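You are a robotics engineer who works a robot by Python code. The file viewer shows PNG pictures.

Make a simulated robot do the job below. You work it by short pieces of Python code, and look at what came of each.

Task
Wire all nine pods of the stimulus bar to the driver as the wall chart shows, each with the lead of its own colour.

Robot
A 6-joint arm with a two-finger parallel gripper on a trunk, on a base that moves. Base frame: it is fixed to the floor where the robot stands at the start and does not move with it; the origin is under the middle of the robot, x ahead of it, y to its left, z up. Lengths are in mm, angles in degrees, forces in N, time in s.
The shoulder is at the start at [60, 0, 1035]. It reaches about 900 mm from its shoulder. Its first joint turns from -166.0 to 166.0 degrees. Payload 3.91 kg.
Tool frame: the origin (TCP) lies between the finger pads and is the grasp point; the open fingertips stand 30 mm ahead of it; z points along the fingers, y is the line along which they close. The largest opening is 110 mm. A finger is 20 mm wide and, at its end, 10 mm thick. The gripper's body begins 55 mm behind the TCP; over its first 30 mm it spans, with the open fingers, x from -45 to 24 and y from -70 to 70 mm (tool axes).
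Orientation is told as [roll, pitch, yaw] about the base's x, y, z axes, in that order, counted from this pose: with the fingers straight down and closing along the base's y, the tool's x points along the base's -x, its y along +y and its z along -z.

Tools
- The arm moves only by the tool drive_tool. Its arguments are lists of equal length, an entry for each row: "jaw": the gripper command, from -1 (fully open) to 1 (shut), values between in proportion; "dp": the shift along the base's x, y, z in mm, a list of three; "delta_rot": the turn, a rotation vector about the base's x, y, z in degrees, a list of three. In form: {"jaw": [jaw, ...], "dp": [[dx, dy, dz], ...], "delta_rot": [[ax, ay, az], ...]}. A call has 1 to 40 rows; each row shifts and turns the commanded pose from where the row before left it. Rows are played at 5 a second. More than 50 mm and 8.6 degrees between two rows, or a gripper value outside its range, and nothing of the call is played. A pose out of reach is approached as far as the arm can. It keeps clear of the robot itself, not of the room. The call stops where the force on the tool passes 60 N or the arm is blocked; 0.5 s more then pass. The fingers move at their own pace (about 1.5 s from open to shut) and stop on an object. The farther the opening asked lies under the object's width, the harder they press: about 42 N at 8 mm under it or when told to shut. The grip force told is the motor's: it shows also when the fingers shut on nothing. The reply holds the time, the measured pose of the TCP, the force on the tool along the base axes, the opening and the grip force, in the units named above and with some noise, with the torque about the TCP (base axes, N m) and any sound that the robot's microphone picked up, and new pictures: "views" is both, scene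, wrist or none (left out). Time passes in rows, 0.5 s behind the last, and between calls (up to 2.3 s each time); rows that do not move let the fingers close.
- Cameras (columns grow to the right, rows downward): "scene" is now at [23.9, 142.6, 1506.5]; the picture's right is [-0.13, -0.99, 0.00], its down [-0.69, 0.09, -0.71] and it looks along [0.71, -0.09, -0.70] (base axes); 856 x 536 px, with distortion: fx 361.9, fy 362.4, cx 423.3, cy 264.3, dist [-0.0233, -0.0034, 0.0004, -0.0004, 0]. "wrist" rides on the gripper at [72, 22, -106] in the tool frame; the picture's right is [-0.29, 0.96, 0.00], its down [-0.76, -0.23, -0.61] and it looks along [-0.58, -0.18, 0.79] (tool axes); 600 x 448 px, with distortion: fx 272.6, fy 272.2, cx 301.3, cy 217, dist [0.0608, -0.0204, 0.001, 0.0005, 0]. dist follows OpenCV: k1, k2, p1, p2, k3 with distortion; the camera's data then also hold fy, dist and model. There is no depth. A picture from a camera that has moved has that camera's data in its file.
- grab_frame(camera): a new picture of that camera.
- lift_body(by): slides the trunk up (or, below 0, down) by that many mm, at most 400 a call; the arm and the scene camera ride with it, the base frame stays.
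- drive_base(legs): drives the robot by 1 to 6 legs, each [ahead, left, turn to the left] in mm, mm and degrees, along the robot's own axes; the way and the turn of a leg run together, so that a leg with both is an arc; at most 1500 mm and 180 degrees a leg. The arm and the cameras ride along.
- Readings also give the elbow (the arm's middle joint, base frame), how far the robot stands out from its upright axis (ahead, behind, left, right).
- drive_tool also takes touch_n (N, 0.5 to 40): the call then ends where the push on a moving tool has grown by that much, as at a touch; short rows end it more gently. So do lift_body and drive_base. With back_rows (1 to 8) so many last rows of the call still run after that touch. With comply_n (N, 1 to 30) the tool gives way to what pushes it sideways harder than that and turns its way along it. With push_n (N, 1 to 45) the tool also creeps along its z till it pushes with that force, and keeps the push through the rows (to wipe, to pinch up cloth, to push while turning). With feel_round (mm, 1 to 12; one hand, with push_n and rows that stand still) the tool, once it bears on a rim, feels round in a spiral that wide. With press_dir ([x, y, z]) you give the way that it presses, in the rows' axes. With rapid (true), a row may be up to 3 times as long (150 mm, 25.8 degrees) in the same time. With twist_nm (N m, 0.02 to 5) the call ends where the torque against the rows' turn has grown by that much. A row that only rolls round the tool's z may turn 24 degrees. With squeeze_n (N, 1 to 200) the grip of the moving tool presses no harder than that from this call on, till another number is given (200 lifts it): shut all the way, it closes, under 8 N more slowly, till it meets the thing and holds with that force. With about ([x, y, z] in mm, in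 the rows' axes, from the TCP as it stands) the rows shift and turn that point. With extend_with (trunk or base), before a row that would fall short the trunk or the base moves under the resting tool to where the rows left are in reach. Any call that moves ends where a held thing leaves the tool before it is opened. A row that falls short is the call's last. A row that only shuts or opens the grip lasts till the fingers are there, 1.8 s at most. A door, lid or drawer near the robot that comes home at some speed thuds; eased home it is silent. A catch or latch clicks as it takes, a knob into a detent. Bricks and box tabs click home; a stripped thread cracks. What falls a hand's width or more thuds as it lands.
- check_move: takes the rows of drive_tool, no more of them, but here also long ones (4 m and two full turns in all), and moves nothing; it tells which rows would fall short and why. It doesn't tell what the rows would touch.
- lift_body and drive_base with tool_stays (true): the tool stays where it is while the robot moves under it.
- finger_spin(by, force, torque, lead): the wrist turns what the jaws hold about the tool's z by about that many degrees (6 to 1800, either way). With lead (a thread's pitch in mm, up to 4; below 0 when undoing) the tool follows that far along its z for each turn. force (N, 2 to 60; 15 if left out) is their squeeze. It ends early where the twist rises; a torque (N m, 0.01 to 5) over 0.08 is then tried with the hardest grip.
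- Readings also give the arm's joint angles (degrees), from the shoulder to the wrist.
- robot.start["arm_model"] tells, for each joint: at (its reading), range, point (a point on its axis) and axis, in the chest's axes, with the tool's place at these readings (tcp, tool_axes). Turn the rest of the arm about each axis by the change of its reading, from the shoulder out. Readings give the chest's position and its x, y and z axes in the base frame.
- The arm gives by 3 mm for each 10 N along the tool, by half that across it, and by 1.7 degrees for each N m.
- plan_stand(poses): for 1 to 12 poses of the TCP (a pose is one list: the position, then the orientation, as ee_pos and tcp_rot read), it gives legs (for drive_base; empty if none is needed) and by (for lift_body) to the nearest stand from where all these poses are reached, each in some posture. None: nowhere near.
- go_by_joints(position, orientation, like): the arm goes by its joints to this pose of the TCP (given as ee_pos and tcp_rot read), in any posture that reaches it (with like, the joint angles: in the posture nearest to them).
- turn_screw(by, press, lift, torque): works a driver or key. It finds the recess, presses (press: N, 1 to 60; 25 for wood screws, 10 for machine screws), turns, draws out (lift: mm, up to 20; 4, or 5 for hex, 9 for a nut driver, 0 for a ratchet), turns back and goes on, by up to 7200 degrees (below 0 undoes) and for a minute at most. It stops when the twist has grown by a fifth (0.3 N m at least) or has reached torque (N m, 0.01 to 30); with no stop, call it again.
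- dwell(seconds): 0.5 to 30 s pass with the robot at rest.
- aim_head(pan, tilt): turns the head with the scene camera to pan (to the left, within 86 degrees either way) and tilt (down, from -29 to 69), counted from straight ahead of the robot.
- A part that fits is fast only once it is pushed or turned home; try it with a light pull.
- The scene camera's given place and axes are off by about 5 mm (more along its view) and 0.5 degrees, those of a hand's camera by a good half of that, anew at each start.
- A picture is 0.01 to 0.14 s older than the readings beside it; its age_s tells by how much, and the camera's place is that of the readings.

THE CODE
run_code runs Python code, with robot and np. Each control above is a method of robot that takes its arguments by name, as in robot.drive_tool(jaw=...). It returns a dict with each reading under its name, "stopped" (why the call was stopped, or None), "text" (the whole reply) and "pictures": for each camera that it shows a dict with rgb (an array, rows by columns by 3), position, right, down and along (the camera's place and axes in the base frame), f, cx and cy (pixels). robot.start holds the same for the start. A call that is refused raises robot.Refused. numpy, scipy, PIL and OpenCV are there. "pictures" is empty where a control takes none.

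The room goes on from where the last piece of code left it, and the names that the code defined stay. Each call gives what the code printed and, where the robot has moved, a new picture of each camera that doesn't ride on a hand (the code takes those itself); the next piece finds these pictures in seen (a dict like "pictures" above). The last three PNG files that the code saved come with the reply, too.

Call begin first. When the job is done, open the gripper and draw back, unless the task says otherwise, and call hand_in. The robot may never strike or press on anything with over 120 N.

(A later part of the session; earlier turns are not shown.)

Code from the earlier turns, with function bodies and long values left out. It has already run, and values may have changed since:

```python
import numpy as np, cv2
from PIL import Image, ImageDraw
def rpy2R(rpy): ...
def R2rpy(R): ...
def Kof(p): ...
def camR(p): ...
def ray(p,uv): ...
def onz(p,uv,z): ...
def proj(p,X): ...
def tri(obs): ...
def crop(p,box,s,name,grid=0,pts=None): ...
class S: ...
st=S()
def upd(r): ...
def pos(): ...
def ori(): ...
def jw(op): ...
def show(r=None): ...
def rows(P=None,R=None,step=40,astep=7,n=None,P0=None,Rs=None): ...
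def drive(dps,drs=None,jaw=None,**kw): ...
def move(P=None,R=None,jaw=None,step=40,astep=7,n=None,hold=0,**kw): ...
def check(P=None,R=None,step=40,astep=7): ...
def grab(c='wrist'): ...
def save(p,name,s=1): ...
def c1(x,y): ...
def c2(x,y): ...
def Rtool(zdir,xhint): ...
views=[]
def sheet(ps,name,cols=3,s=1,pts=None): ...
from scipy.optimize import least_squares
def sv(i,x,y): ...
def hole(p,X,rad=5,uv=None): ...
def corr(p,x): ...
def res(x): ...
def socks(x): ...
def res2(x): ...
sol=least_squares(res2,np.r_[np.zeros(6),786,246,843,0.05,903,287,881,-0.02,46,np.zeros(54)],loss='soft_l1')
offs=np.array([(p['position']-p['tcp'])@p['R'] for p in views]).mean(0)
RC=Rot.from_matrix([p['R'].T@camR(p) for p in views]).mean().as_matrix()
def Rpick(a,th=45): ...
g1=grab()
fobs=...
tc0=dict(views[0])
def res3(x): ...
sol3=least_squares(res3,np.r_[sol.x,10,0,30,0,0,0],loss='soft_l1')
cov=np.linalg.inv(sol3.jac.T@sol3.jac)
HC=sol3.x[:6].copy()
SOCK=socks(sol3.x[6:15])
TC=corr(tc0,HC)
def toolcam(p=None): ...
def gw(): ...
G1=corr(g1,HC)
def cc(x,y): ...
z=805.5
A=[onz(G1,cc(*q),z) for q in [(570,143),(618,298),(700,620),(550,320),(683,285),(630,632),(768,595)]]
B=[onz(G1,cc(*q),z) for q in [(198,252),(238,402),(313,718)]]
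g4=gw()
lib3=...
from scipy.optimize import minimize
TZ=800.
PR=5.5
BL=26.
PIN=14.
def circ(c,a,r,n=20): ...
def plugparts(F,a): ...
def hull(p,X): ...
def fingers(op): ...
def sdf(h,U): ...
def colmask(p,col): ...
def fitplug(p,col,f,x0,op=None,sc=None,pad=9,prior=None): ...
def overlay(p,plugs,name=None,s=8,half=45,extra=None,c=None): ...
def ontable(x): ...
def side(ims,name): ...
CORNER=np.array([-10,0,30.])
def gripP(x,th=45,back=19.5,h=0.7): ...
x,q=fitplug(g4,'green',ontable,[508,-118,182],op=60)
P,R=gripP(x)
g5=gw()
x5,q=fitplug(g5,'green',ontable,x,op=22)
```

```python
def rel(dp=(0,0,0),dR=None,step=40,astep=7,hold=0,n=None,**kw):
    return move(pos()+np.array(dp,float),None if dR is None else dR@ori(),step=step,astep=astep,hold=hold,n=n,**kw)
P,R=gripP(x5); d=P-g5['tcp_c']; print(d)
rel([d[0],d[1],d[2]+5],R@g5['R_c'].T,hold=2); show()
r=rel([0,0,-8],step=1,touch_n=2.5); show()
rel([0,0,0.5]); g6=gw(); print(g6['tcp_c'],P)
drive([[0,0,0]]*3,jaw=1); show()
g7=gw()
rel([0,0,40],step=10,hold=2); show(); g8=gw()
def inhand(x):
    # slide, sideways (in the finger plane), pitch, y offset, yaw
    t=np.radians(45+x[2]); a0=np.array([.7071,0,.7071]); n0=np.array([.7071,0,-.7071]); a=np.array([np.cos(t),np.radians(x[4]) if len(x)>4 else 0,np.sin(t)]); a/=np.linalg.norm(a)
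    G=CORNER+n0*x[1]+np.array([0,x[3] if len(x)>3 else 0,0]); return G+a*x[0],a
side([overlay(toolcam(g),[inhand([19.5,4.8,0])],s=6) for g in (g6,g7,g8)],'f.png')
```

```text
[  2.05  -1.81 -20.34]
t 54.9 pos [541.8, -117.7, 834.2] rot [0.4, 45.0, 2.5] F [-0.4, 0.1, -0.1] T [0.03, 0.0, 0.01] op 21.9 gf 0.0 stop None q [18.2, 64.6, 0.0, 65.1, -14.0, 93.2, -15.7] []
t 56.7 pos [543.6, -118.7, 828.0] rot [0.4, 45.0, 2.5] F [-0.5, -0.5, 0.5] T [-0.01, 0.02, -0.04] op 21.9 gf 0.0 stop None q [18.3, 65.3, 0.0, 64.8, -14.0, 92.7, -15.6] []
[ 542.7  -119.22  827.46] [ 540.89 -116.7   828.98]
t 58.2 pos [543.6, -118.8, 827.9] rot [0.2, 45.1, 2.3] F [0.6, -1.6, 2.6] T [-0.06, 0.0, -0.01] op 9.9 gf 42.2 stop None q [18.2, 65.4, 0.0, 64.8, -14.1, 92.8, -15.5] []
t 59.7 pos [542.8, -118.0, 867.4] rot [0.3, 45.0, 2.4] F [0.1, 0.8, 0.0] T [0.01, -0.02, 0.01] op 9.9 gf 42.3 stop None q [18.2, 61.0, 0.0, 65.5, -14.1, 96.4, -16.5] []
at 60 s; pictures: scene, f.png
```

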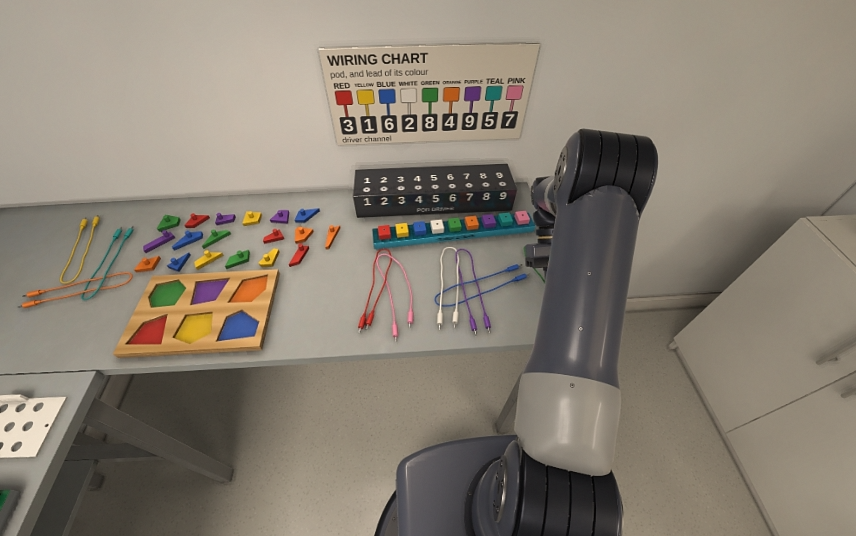

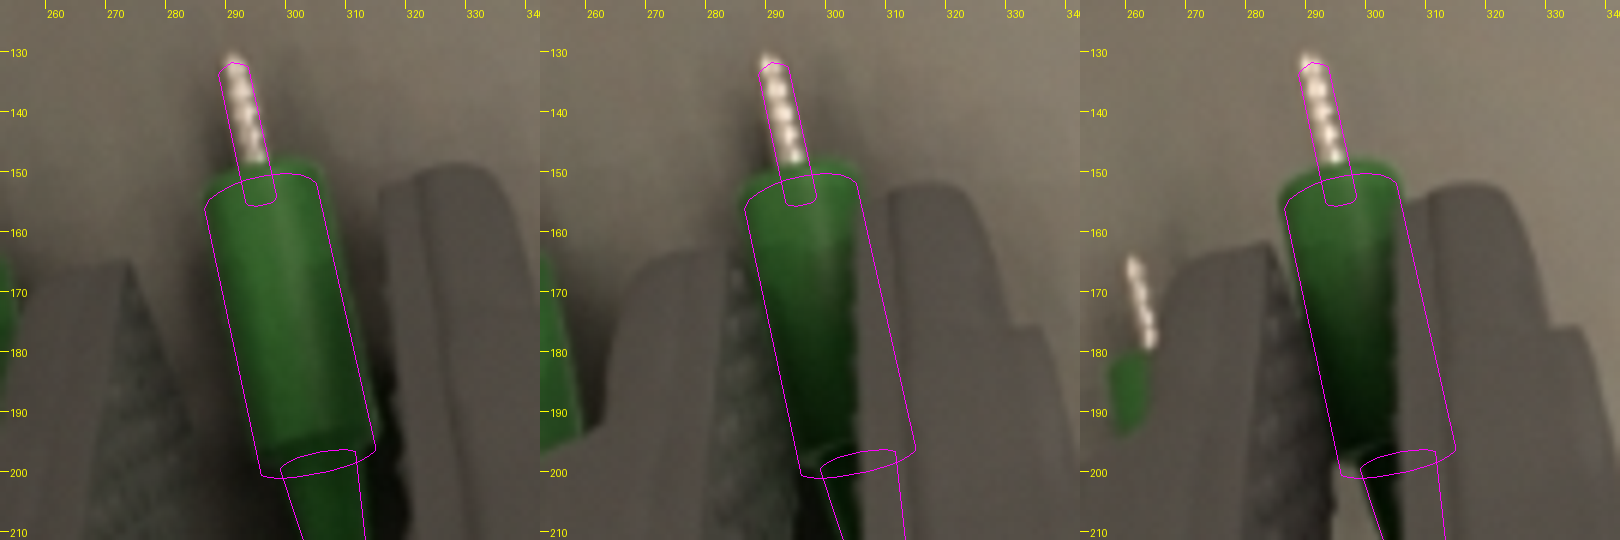

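```python
move([580,-100,930],rpy2R([0,0,0]),step=25); show()
r=upd(robot.lift_body(by=-200,tool_stays=True)); show(); print(r['chest position'])
upd(robot.aim_head(pan=-8,tilt=35))
def Rins(h=(1,0),th=45):
    h=np.array([h[0],h[1],0.]);h/=np.linalg.norm(h); s,c=np.sin(np.radians(th)),np.cos(np.radians(th)); Z=np.array([0,0,1.])
    return Rtool(h*c-Z*s,-h*s-Z*c)
print(check([620,-60,940],Rins()))
move([620,-60,940],Rins(),step=25,hold=2); show()
w=gw(); save(w,'w.png',2)
```

```text
t 61.7 pos [580.3, -99.8, 932.3] rot [0.0, -0.3, -0.3] F [-0.8, -0.3, 0.1] T [0.01, 0.0, 0.01] op 9.9 gf 42.5 stop None q [20.9, 35.5, 0.0, 88.5, 0.1, 55.7, -20.7] []
t 65.1 pos [580.4, -99.3, 932.4] rot [0.0, -0.2, -0.3] F [-0.4, 0.0, -0.4] T [0.02, 0.02, 0.02] op 10.0 gf 42.1 stop None q [20.8, 23.1, 0.0, 69.8, 0.1, 86.9, -20.6] []
[99.4, 60.5, 836.7]
every row is in reach
t 68.6 pos [618.0, -58.8, 939.3] rot [0.0, -44.7, 0.0] F [-0.7, 0.3, -0.4] T [0.01, 0.01, -0.01] op 10.0 gf 42.0 stop None q [20.9, 8.0, 0.0, 97.0, 26.0, 35.0, -37.0] []
at 69 s; pictures: scene, w.png
```

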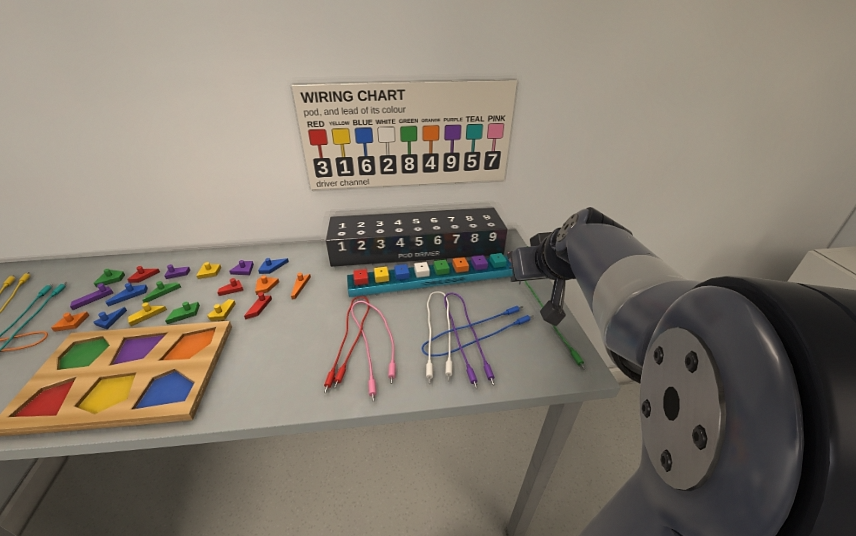

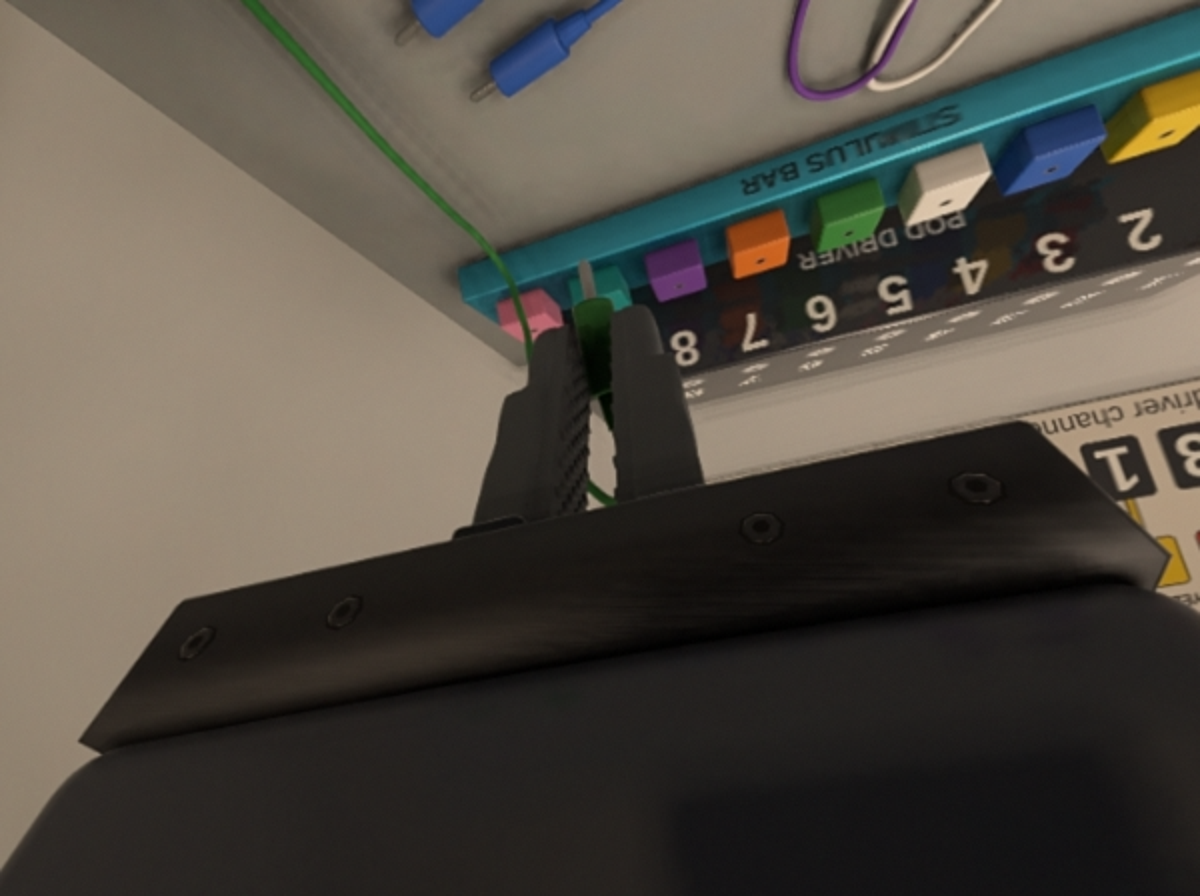

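```python
IH=[20.5,5.4,0]
def tipT(IH): F,a=inhand(IH); return F+PIN*a
def overS(k,dz,R,IH): return SOCK[k]+[0,0,dz]-R@tipT(IH)
R=Rins(); P=overS(4,20,R,IH); print(P,check(P+[0,0,20],R))
move(P+[0,0,25],R,step=20); move(P,R,step=10,hold=3); show()
w=gw(); print(w['tcp_c']); save(w,'w.png',2)
im=overlay(toolcam(w),[inhand(IH)],'f.png',s=8,half=60,extra=proj(w,SOCK))
```

```text
[774.59  61.7  910.74] every row is in reach
t 73.8 pos [773.6, 62.0, 909.5] rot [-0.2, -45.2, 0.1] F [-0.2, 0.2, 1.1] T [0.01, -0.04, 0.01] op 10.0 gf 42.0 stop None q [-0.3, 29.2, 0.0, 75.4, -0.6, 30.2, 0.6] []
[774.04  64.14 909.98]
at 74 s; pictures: scene, w.png, f.png
```

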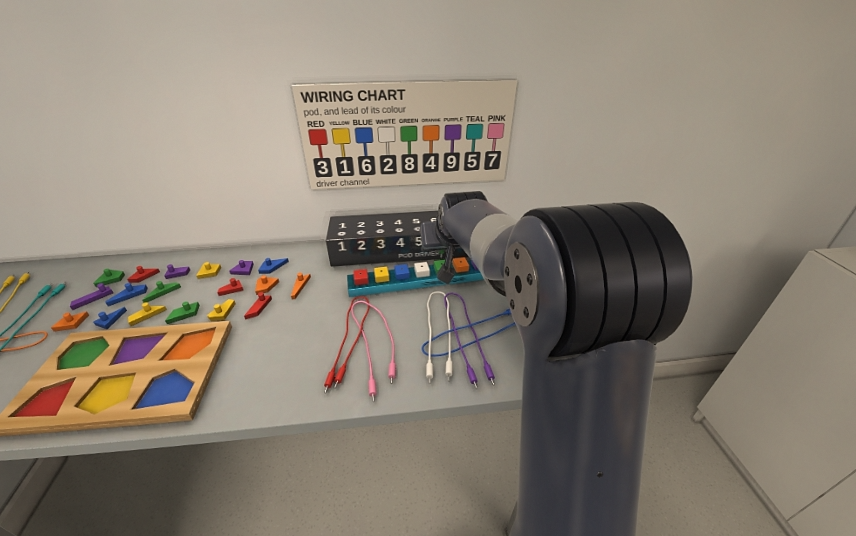

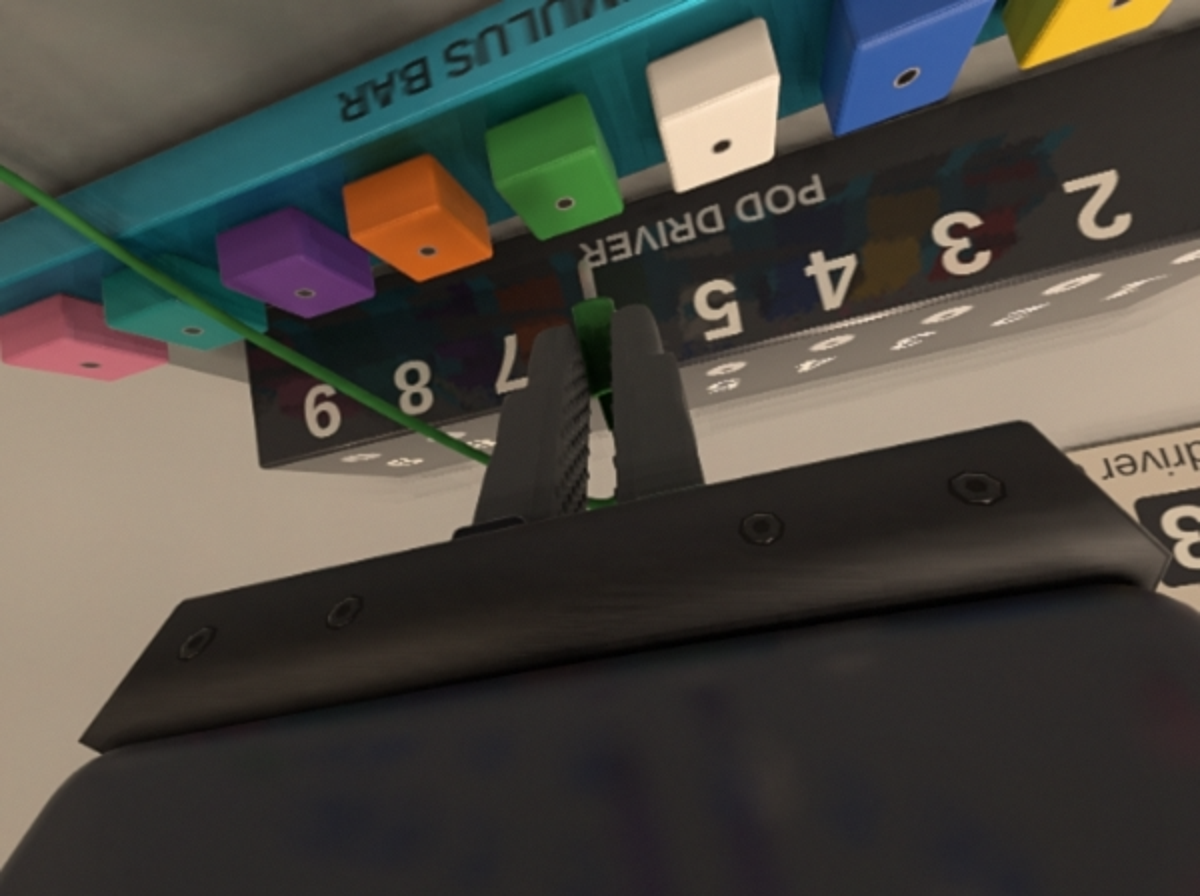

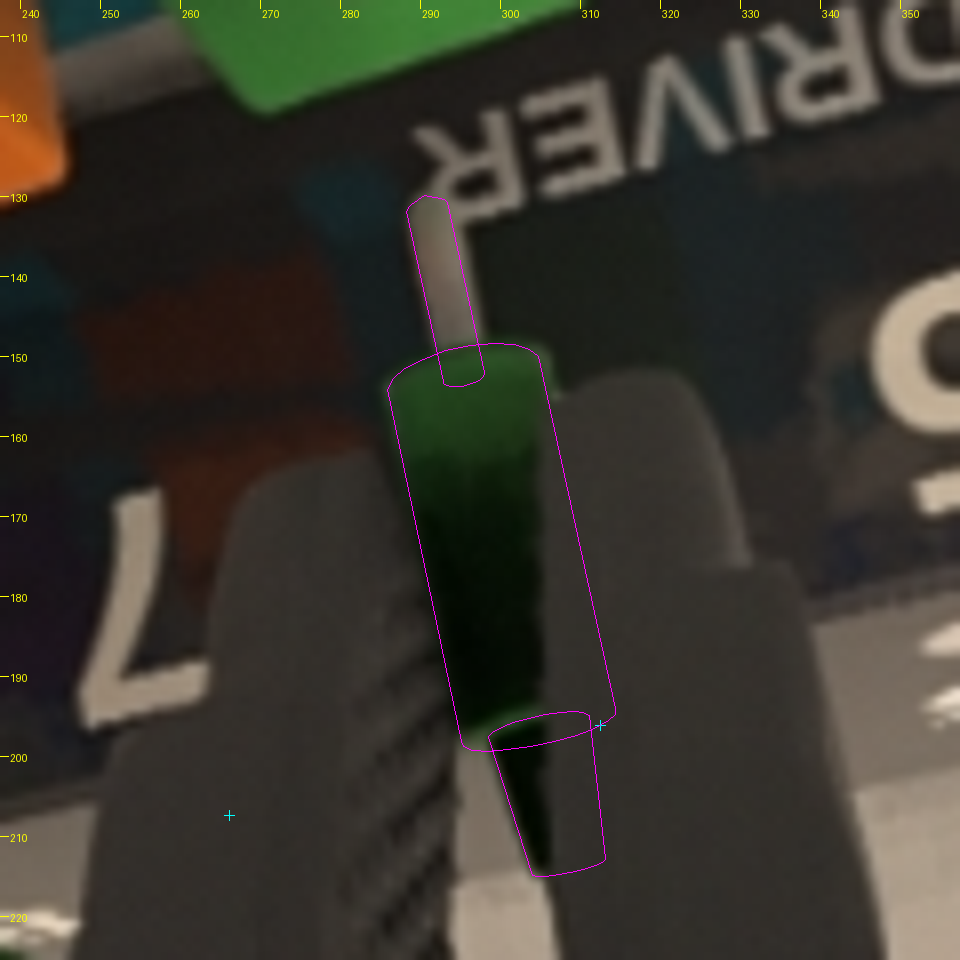

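```python
def locate(w,ks,rad=5,verbose=True):
    ob=[(k,hole(w,SOCK[k],rad)) for k in ks]; ob=[(k,h) for k,h in ob if h is not None]
    if not ob: print('no holes'); return w,[]
    def rs(x):
        q=corr(w,x); return np.concatenate([(proj(q,SOCK[k])-h)/0.25 for k,h in ob]+[x[:3]/1.0,x[3:]/0.12])
    s=least_squares(rs,np.zeros(6),loss='soft_l1'); q=corr(w,s.x)
    Rt=camR(q)@camR(TC).T; q['R_c']=Rt; q['tcp_c']=q['position']-Rt@TC['position']
    if verbose: print('locate',[k for k,h in ob],'shift',q['position']-w['position'],s.x[3:],'res',np.round(s.fun[:-6]*0.25,1))
    return q,ob
IH=[20.5,5.4,0,0.3]
def tipW(q,IH): return q['tcp_c']+q['R_c']@tipT(IH)
q,ob=locate(w,range(9)); e=tipW(q,IH)-SOCK[4]; print(e)
rel([-e[0],-e[1],4-e[2]],step=5,hold=3); show()
w=gw(); q,ob=locate(w,range(9)); e=tipW(q,IH)-SOCK[4]; print(e)
im=overlay(toolcam(w),[inhand(IH)],'f.png',s=10,half=40,extra=proj(q,SOCK),c=(291,135))
```

```text
locate [2, 3, 4, 5, 6, 7, 8] shift [-0.52 -0.54 -0.19] [-0.01 -0.06 -0.05] res [-0.   0.   0.1 -0.1 -0.1 -0.   0.   0.1  0.  -0.   0.   0.  -0.   0. ]
[-1.07  1.92 19.07]
t 75.3 pos [774.7, 60.0, 894.3] rot [-0.2, -45.2, 0.1] F [-0.2, 0.1, -0.4] T [-0.01, -0.01, 0.0] op 10.0 gf 41.9 stop None q [0.0, 30.2, 0.0, 76.6, -0.2, 28.0, 0.1] []
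locate [1, 2, 3, 4, 5, 6, 8] shift [-0.11 -0.05 -0.33] [-0.   -0.07 -0.01] res [-0.2  0.   0.4 -0.1  0.1 -0.1 -0.4  0.3  0.1  0.   0.   0.  -0.  -0.1]
[ 0.08 -0.45  4.29]
at 75 s; pictures: scene, f.png
```

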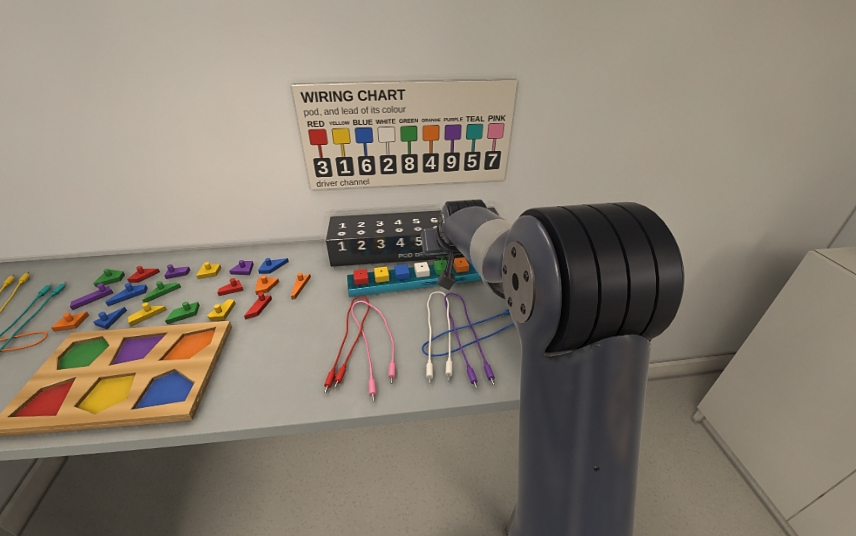

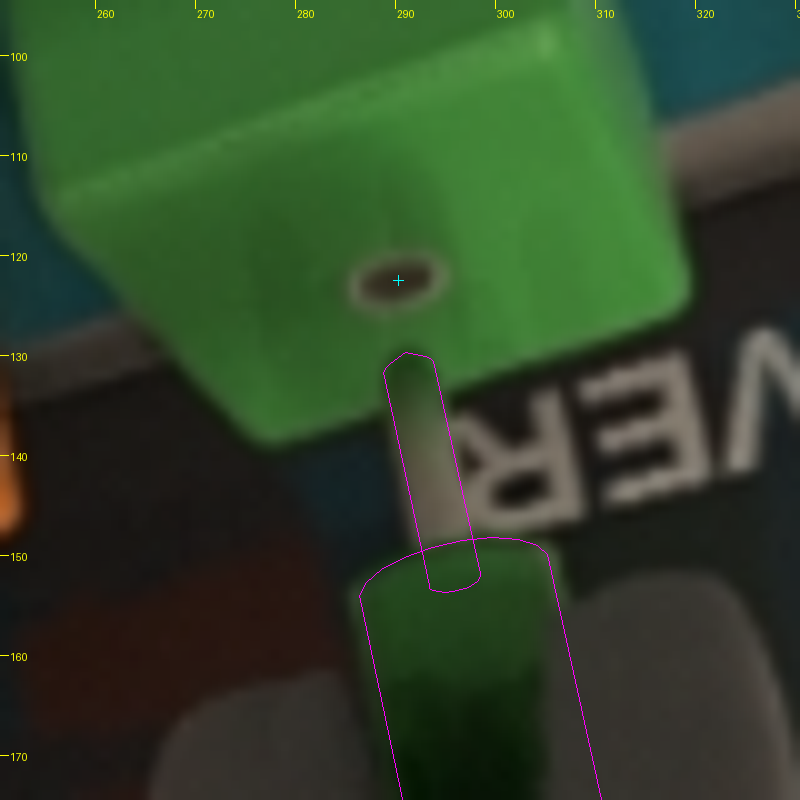

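```python
rel([-e[0],-e[1],-2],hold=2)
dz=e[2]-2
for i in range(7):
    r=drive([[0,0,-1]]*2+[[0,0,0]]*3); dz-=2
    print(round(dz,1),r['ee_pos'],r['force'],r['ft_torque'],[l for l in r['text'].split('\n') if 'sound' in l or 'click' in l])
    if r['force'][2]>5: break
w=gw(); q,ob=locate(w,[1,2,3,5,6,7,8]); e=tipW(q,IH)-SOCK[4]; print(e)
im=overlay(toolcam(w),[inhand(IH)],'f.png',s=10,half=40,extra=proj(q,SOCK),c=(291,150))
```

```text
0.3 [773.9, 60.9, 890.6] [-0.3, -0.9, -0.1] [-0.01, -0.01, 0.01] []
-1.7 [774.4, 61.2, 889.4] [-0.2, 0.3, -0.2] [0.02, -0.03, -0.02] []
-3.7 [775.3, 60.4, 887.1] [2.3, -1.3, 2.0] [-0.08, -0.12, -0.05] []
-5.7 [775.0, 60.7, 886.2] [0.0, -2.1, 1.6] [-0.07, -0.1, -0.05] []
-7.7 [775.1, 60.5, 884.1] [1.7, -1.9, 2.2] [-0.08, -0.12, -0.04] []
-9.7 [775.2, 59.9, 882.6] [0.8, -1.8, 3.9] [-0.06, -0.21, -0.03] []
-11.7 [774.8, 60.5, 880.6] [1.4, -1.4, 6.3] [-0.09, -0.21, -0.04] []
locate [2, 3, 5, 8] shift [0.05 0.17 0.62] [-0.01  0.06  0.  ] res [ 0.1 -0.1 -0.2  0.   0.1  0.2 -0.  -0.1]
[ 0.59 -0.01 -8.95]
at 84 s; pictures: scene, f.png
```

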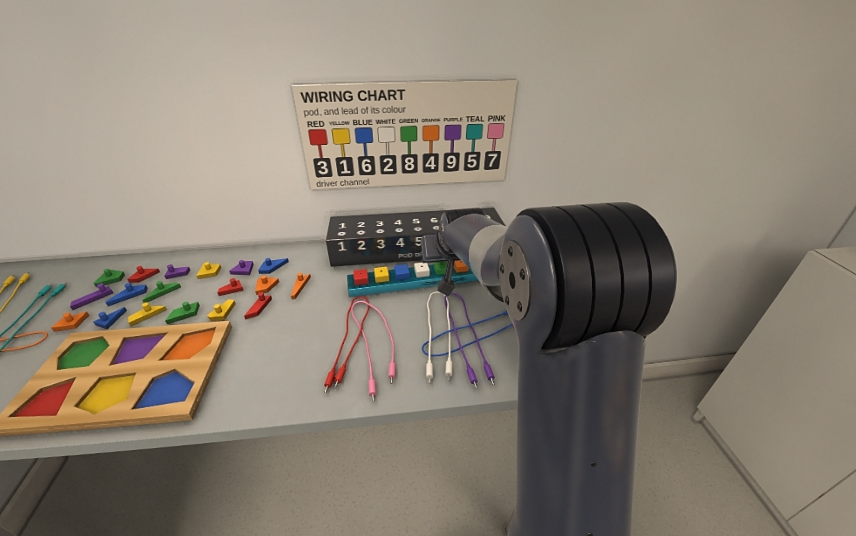

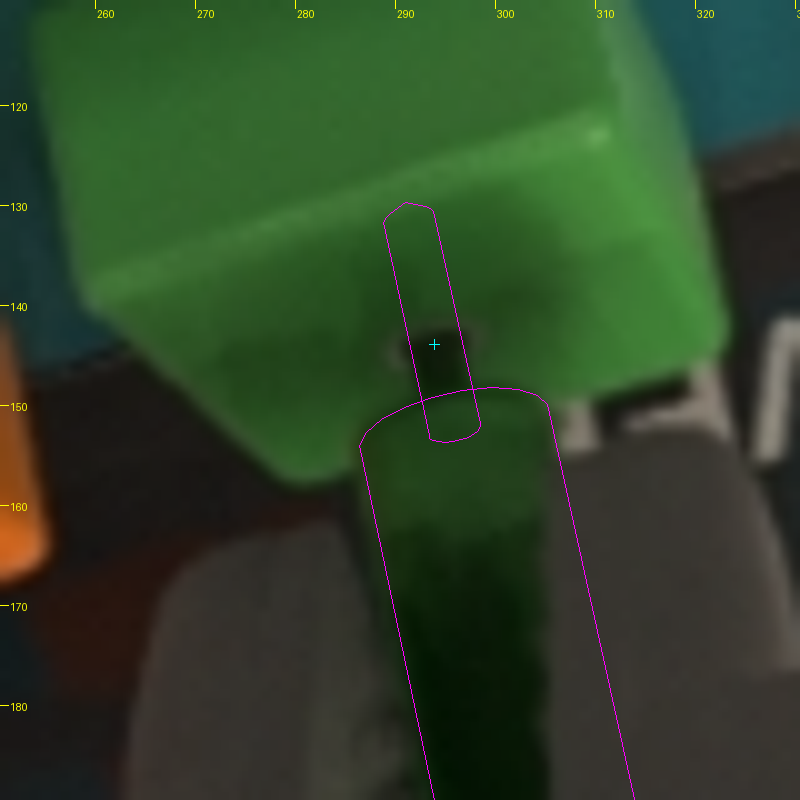

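```python
drive([[0.4,-0.4,0]])
for i in range(9):
    r=drive([[0,0,-1.5]]+[[0,0,0]]*3); dz-=1.5
    print(round(dz,1),r['ee_pos'],r['force'],r['ft_torque'],[l for l in r['text'].split('\n') if 'sound' in l or 'click' in l])
    if r['force'][2]>15: break
print(r['text'])
w=gw(); q,ob=locate(w,[1,2,3,5,6,7,8]); e=tipW(q,IH)-SOCK[4]; print(e)
im=overlay(toolcam(w),[inhand(IH)],'f.png',s=10,half=40,extra=proj(q,SOCK),c=(291,165))
```

```text
-13.2 [775.5, 60.3, 881.1] [-1.0, 1.0, 7.6] [0.08, -0.13, -0.01] []
-14.7 [775.2, 60.4, 880.5] [0.9, -0.9, 8.7] [-0.06, -0.21, 0.0] []
-16.2 [775.3, 60.3, 880.3] [-0.3, 1.4, 9.3] [0.03, -0.23, -0.01] []
-17.7 [775.3, 59.8, 875.9] [-0.1, -0.3, 8.0] [-0.02, -0.12, -0.01] []
-19.2 [774.2, 60.9, 876.3] [-0.4, -0.8, 10.1] [-0.06, -0.15, -0.01] []
-20.7 [774.1, 60.9, 876.3] [-1.2, -1.8, 10.3] [-0.09, -0.2, -0.01] []
-22.2 [774.0, 61.2, 876.2] [-1.3, -0.4, 13.2] [-0.02, -0.27, -0.03] []
-23.7 [774.0, 61.1, 876.1] [-0.8, 0.8, 15.4] [0.04, -0.32, 0.05] []
t: 91.2
ee_pos: [774.0, 61.1, 876.1]
tcp_rot: [-0.2, -45.9, 0.1]
force: [-0.8, 0.8, 15.4]
mean force: [-1.21, 1.1, 14.75]
ft_torque: [0.04, -0.32, 0.05]
opening: 10.1
gripper_force: 41.9
joint angles: [0.0, 31.5, 0.0, 78.9, 0.1, 23.6, -0.2]
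elbow: [322.8, 60.9, 1162.6]
joints allow a turn about the tool's z of: [170.0, -170.0]
trunk travel left (down, up): [-275.0, 315.0]
robot x, y, heading: [98.6, 61.3, -0.1]
stands out: [705.0, 296.0, 296.0, 296.0]
chest position: [97.1, 60.2, 836.4]
chest axes: [[1.0, 0.0001, 0.0002], [-0.0001, 1.0, -0.0005], [-0.0002, 0.0005, 1.0]]
head pan, tilt: [-8.1, 35.1]
locate [2, 3, 5, 8] shift [ 0.37  0.96 -1.66] [ 0.03 -0.02  0.04] res [-0.1  0.1  0.2 -0.2 -0.   0.1 -0.  -0.1]
[  1.27   0.2  -14.67]
at 91 s; pictures: scene, f.png
```

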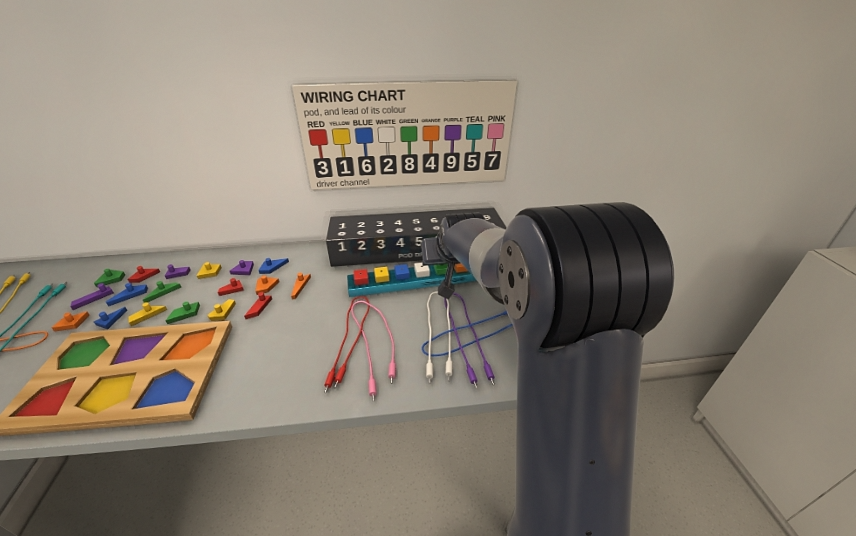

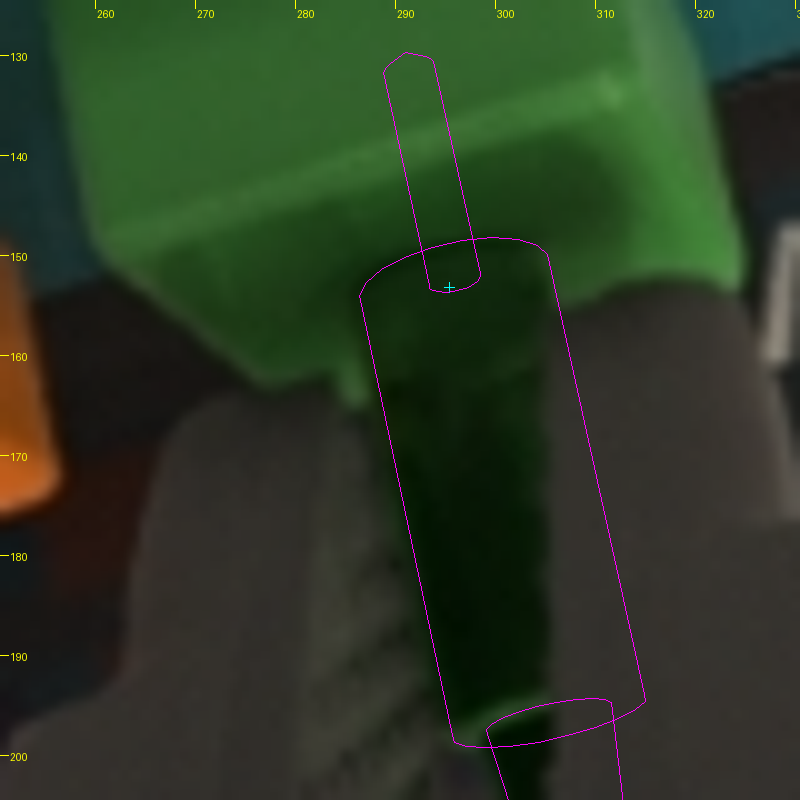

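```python
for d in (5,3,2,1.5,1.5,1.5):
    r=drive([[0,0,d]]+[[0,0,0]]*3); dz+=d
    print(round(dz,1),r['ee_pos'],r['mean force'])
    if r['mean force'][2]<-2: break
drive([[0,0,-3]]+[[0,0,0]]*3); dz-=3; print(dz,st.r['mean force'],pos())
drive([[0,0,0]]*3,jaw=jw(26)); show()
w1=gw()
rel(-35*ori()[:,2],step=10,hold=2); w2=gw()
rel([-60,0,70],step=20,hold=2); w3=gw(); show()
save(w2,'w.png',2); save(w3,'w3.png',2)
```

```text
-18.7 [774.2, 61.0, 876.3] [-0.14, 1.19, 8.62]
-15.7 [774.4, 61.0, 876.4] [-0.35, 0.79, 3.38]
-13.7 [774.4, 61.0, 876.5] [1.52, 1.03, -0.25]
-12.2 [774.6, 61.0, 876.7] [0.51, 1.21, -5.04]
-15.213430811769399 [-0.15, 1.54, -0.26] [774.3  61.  876.5]
t 96.9 pos [775.1, 60.3, 875.2] rot [-0.1, -45.0, 0.2] F [0.7, 0.1, -0.2] T [-0.02, -0.02, -0.04] op 26.2 gf 0.0 stop None q [0.1, 31.6, 0.0, 78.1, 0.3, 25.2, -0.4] []
t 99.9 pos [690.2, 60.1, 969.4] rot [-0.1, -45.0, 0.2] F [0.6, 0.1, -1.1] T [-0.01, -0.04, 0.0] op 26.2 gf 0.1 stop None q [0.1, 14.1, 0.0, 84.9, 0.3, 36.0, -0.4] []
at 100 s; pictures: scene, w.png, w3.png
```

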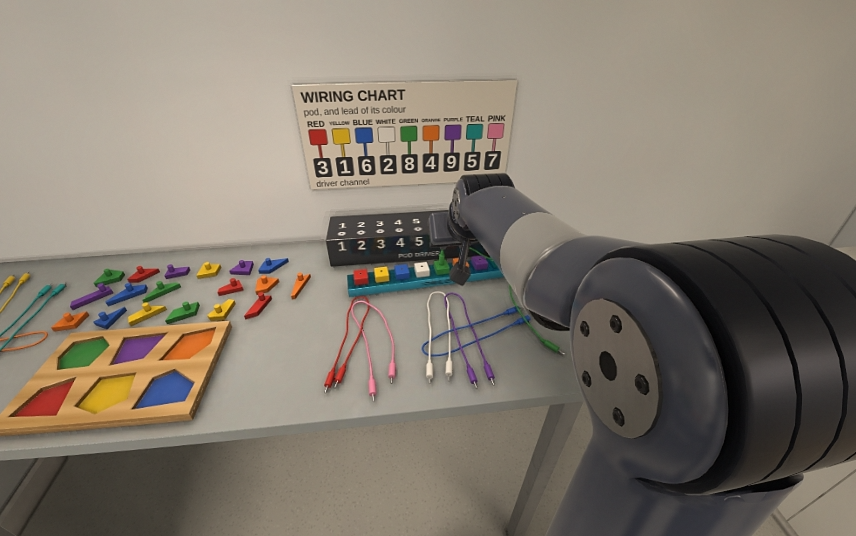

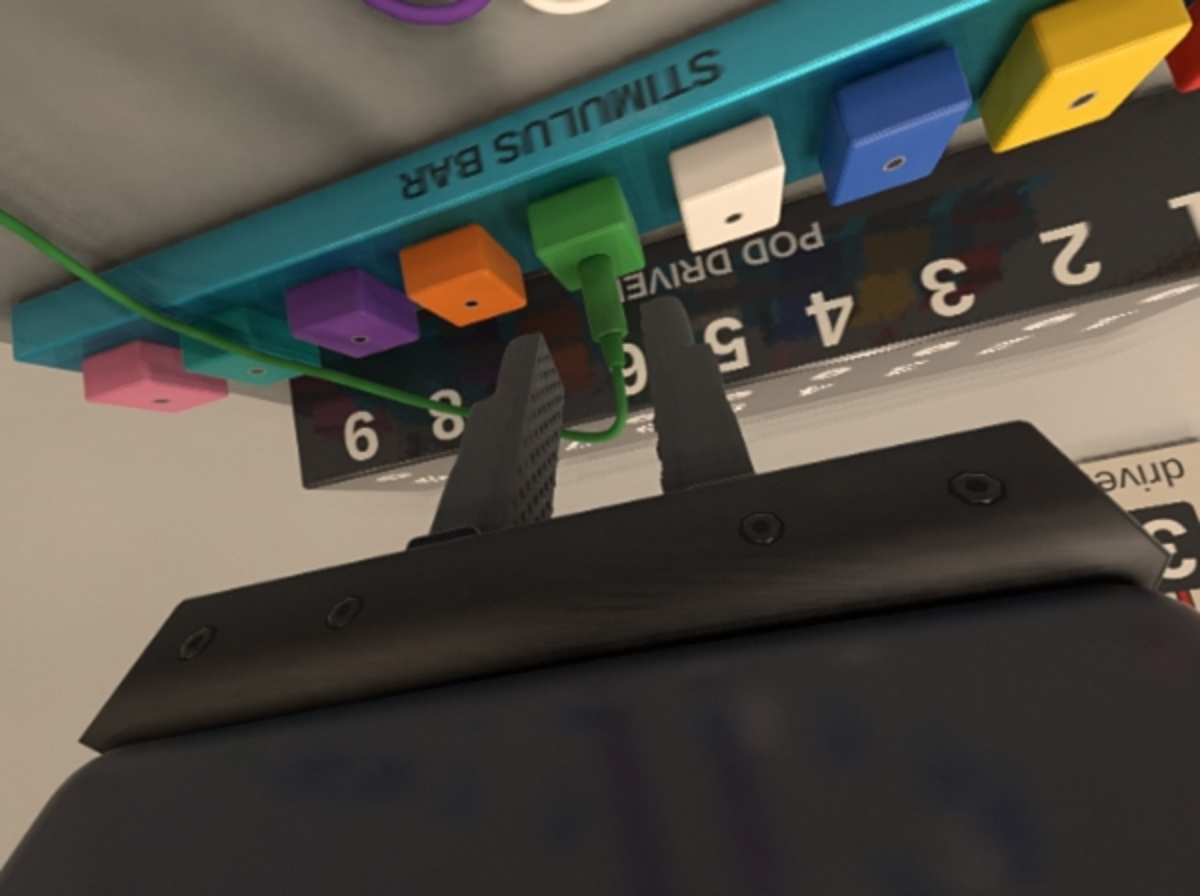

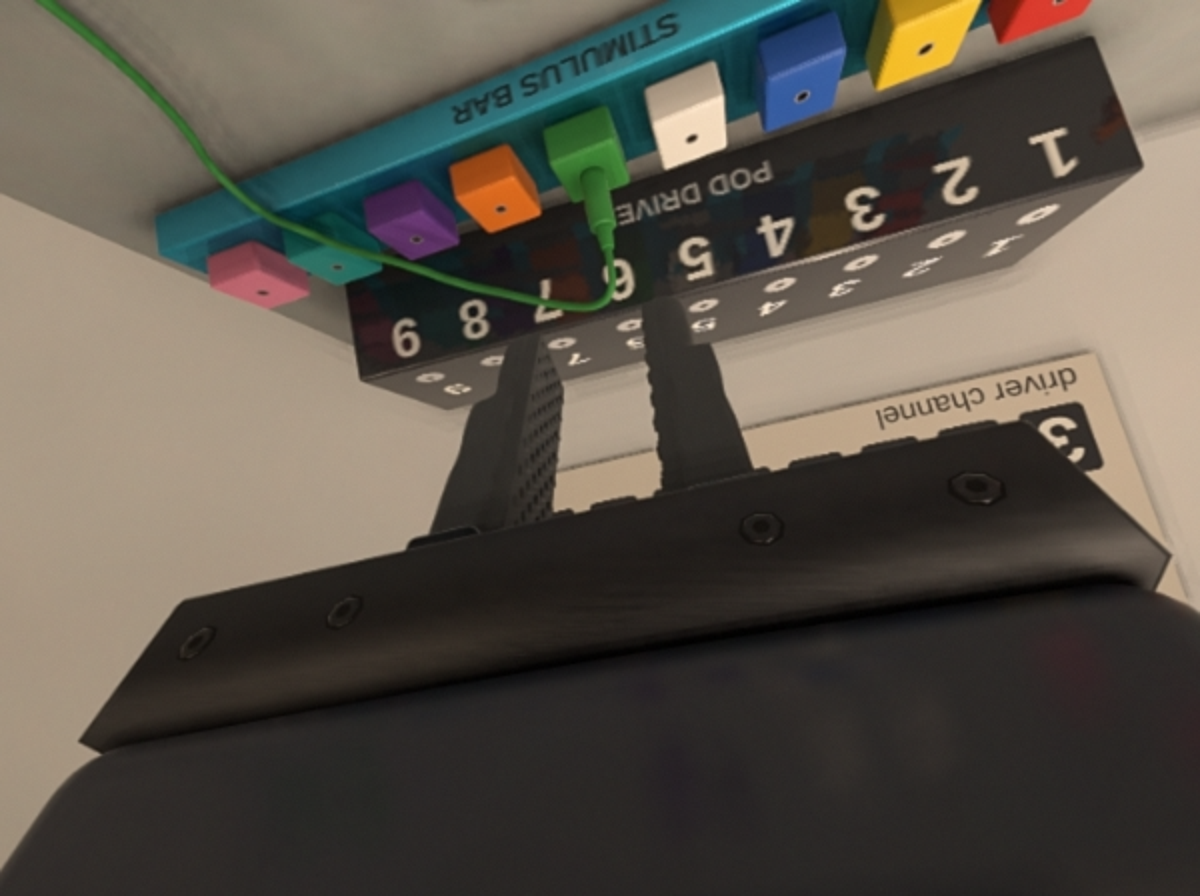

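```python
def trunk(z,stay=True):
    d=z-st.r['chest position'][2]
    if abs(d)>15:
        r=upd(robot.lift_body(by=float(d),tool_stays=stay))
        if r['stopped']: print('trunk',r['stopped'])
def ortho(p,x0,x1,y0,y1,z=803,s=2,name=None,grid=50,pts=None):
    xs=np.arange(x1,x0,-1/s); ys=np.arange(y1,y0,-1/s); X,Y=np.meshgrid(xs,ys,indexing='ij')
    P=np.stack([X,Y,np.full(X.shape,z)],-1).reshape(-1,3); c=(P-p['position'])@camR(p); n=c[:,:2]/np.maximum(c[:,2:],1e-3); r2=(n**2).sum(1); k=p['dist']
    f=1+k[0]*r2+k[1]*r2**2; u=(n[:,0]*f+2*k[2]*n[:,0]*n[:,1]+k[3]*(r2+2*n[:,0]**2))*p['f']+p['cx']; v=(n[:,1]*f+2*k[3]*n[:,0]*n[:,1]+k[2]*(r2+2*n[:,1]**2))*p['fy']+p['cy']
    u[(r2>2.6)|(c[:,2]<1)]=-100
    im=Image.fromarray(cv2.remap(p['rgb'],u.reshape(X.shape).astype(np.float32),v.reshape(X.shape).astype(np.float32),cv2.INTER_CUBIC)); d=ImageDraw.Draw(im)
    for x in range(int(np.ceil(x0/grid))*grid,int(x1),grid):
        d.text((2,(x1-x)*s-5),str(x),fill=(255,255,0))
        for y in range(int(np.ceil(y0/grid))*grid,int(y1),grid):
            a,b=(y1-y)*s,(x1-x)*s; d.line([(a-2,b),(a+2,b)],fill=(255,255,0)); d.line([(a,b-2),(a,b+2)],fill=(255,255,0))
    for y in range(int(np.ceil(y0/grid))*grid,int(y1),grid): d.text(((y1-y)*s-8,im.height-12),str(y),fill=(255,255,0))
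    if pts is not None:
        for q in pts: a,b=(y1-q[1])*s,(x1-q[0])*s; d.ellipse([a-3,b-3,a+3,b+3],outline=(255,0,255))
    if name: im.save(name)
    return im
def gs(n=3):
    ps=[grab('scene') for i in range(n)]; p=ps[-1]; p['rgb']=np.mean([q['rgb'] for q in ps],0).astype(np.uint8); return p
def park():
    if pos()[2]<1000: rel([0,0,1000-pos()[2]],step=30)
    move([520,-120,1050],rpy2R([0,0,0])); trunk(1035); move([400,-300,1080],rpy2R([0,0,0]))
def overview(name='o.png',s=2):
    if abs(st.r['head pan, tilt'][1]-48)>2 or abs(st.r['head pan, tilt'][0]+5)>2: upd(robot.aim_head(pan=-5,tilt=48))
    p=gs(); ortho(p,430,1050,-230,520,s=s,name=name); return p
park(); show(); ov=overview()
```

```text
t 109.2 pos [399.4, -301.2, 1081.3] rot [0.1, 0.0, -0.2] F [-0.1, 0.1, -0.6] T [0.01, 0.0, 0.0] op 26.2 gf 0.1 stop None q [56.1, 22.2, 0.0, 79.0, -0.1, 78.8, -55.9] []
at 110 s; pictures: scene, o.png
```

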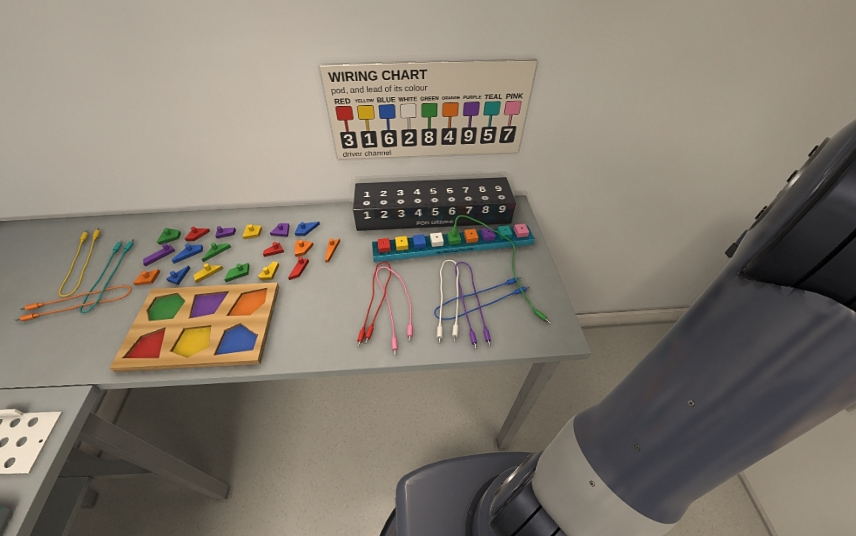

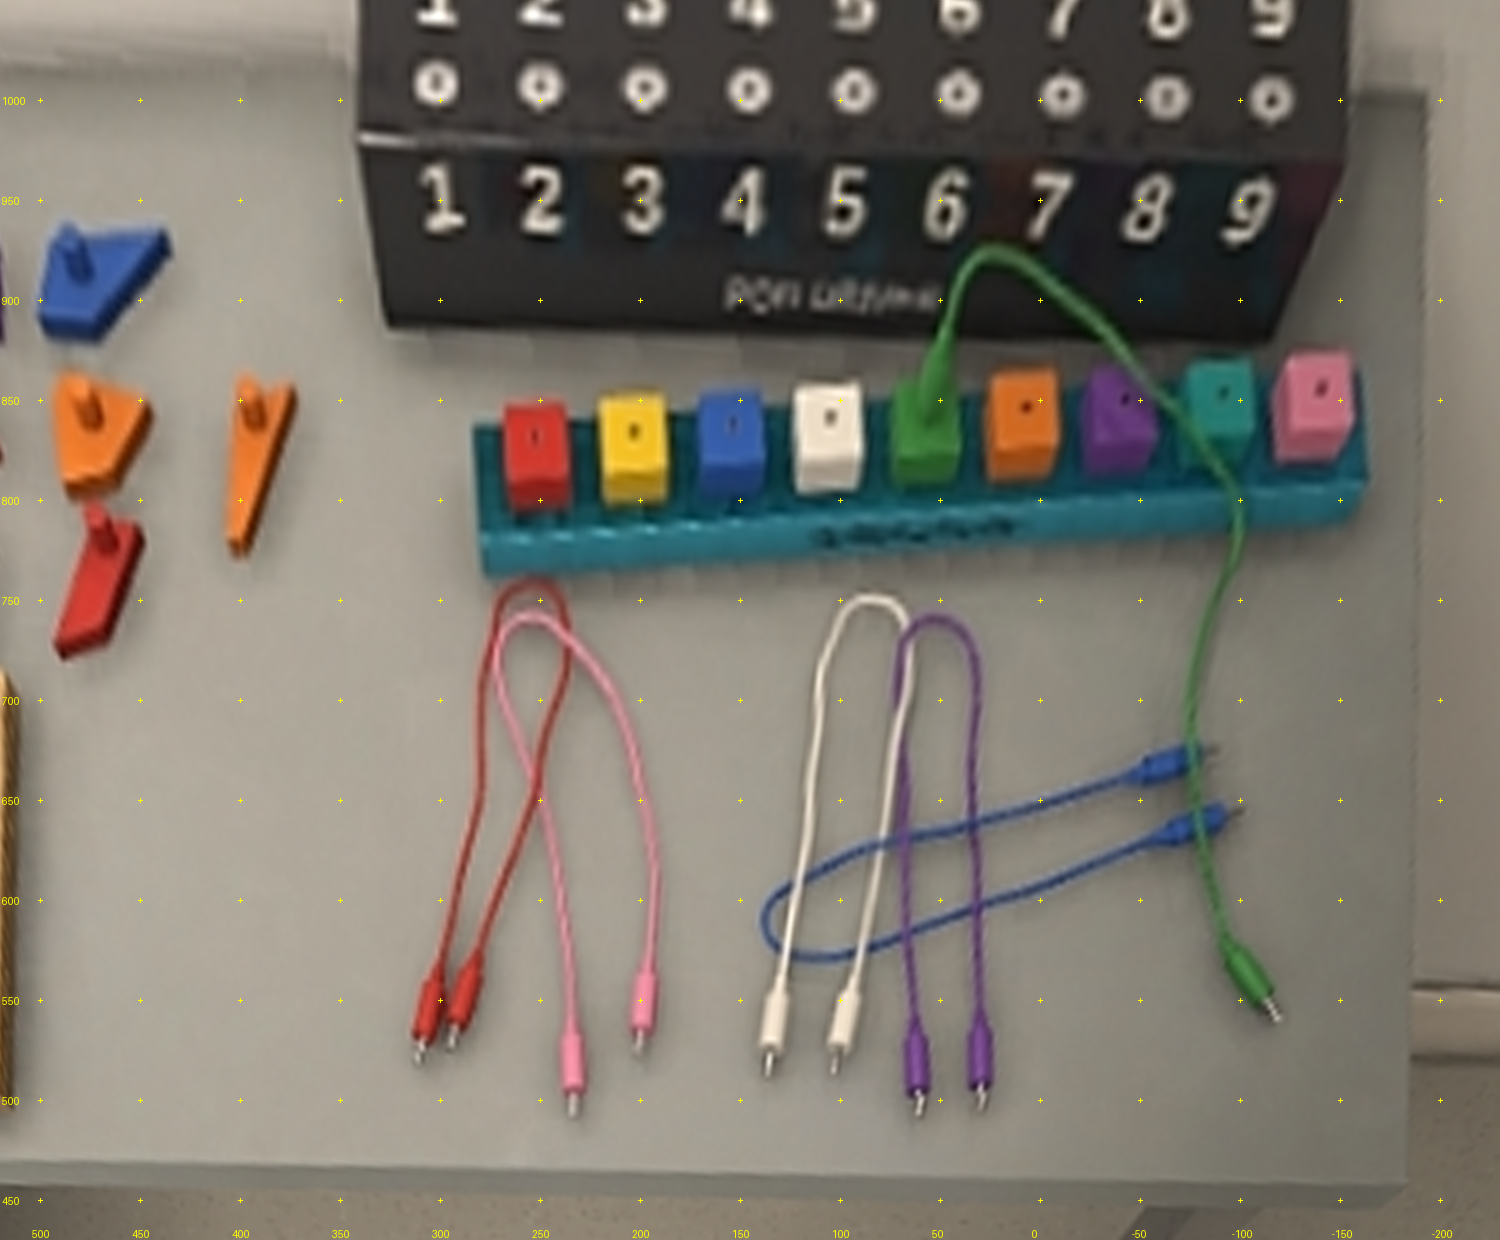

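```python
move([520,0,1050],Rpick([-1,0],25)); move([700,240,920],Rpick([-1,0],40),jaw=-1,hold=2); show(); w=gw(); 
a=ortho(w,600,790,170,330,s=5,grid=20)
move([700,70,920],Rpick([-1,0],40),hold=2); w=gw(); b=ortho(w,600,790,0,160,s=5,grid=20)
side([a,b],'f.png')
```

```text
t 115.0 pos [669.8, 202.3, 940.2] rot [-0.4, 37.5, 0.0] F [-1.0, -0.7, 0.2] T [-0.01, 0.0, -0.01] op 109.9 gf 0.0 stop None q [-12.6, 67.8, 0.0, 33.2, 8.1, 115.7, 13.5] ['out of reach, approached as far as the arm can: row 8 (row 8: joint 5 at its end (1 is at the shoulder); short by 18.0 mm and 1.0 degrees)']
at 116 s; pictures: scene, f.png
```

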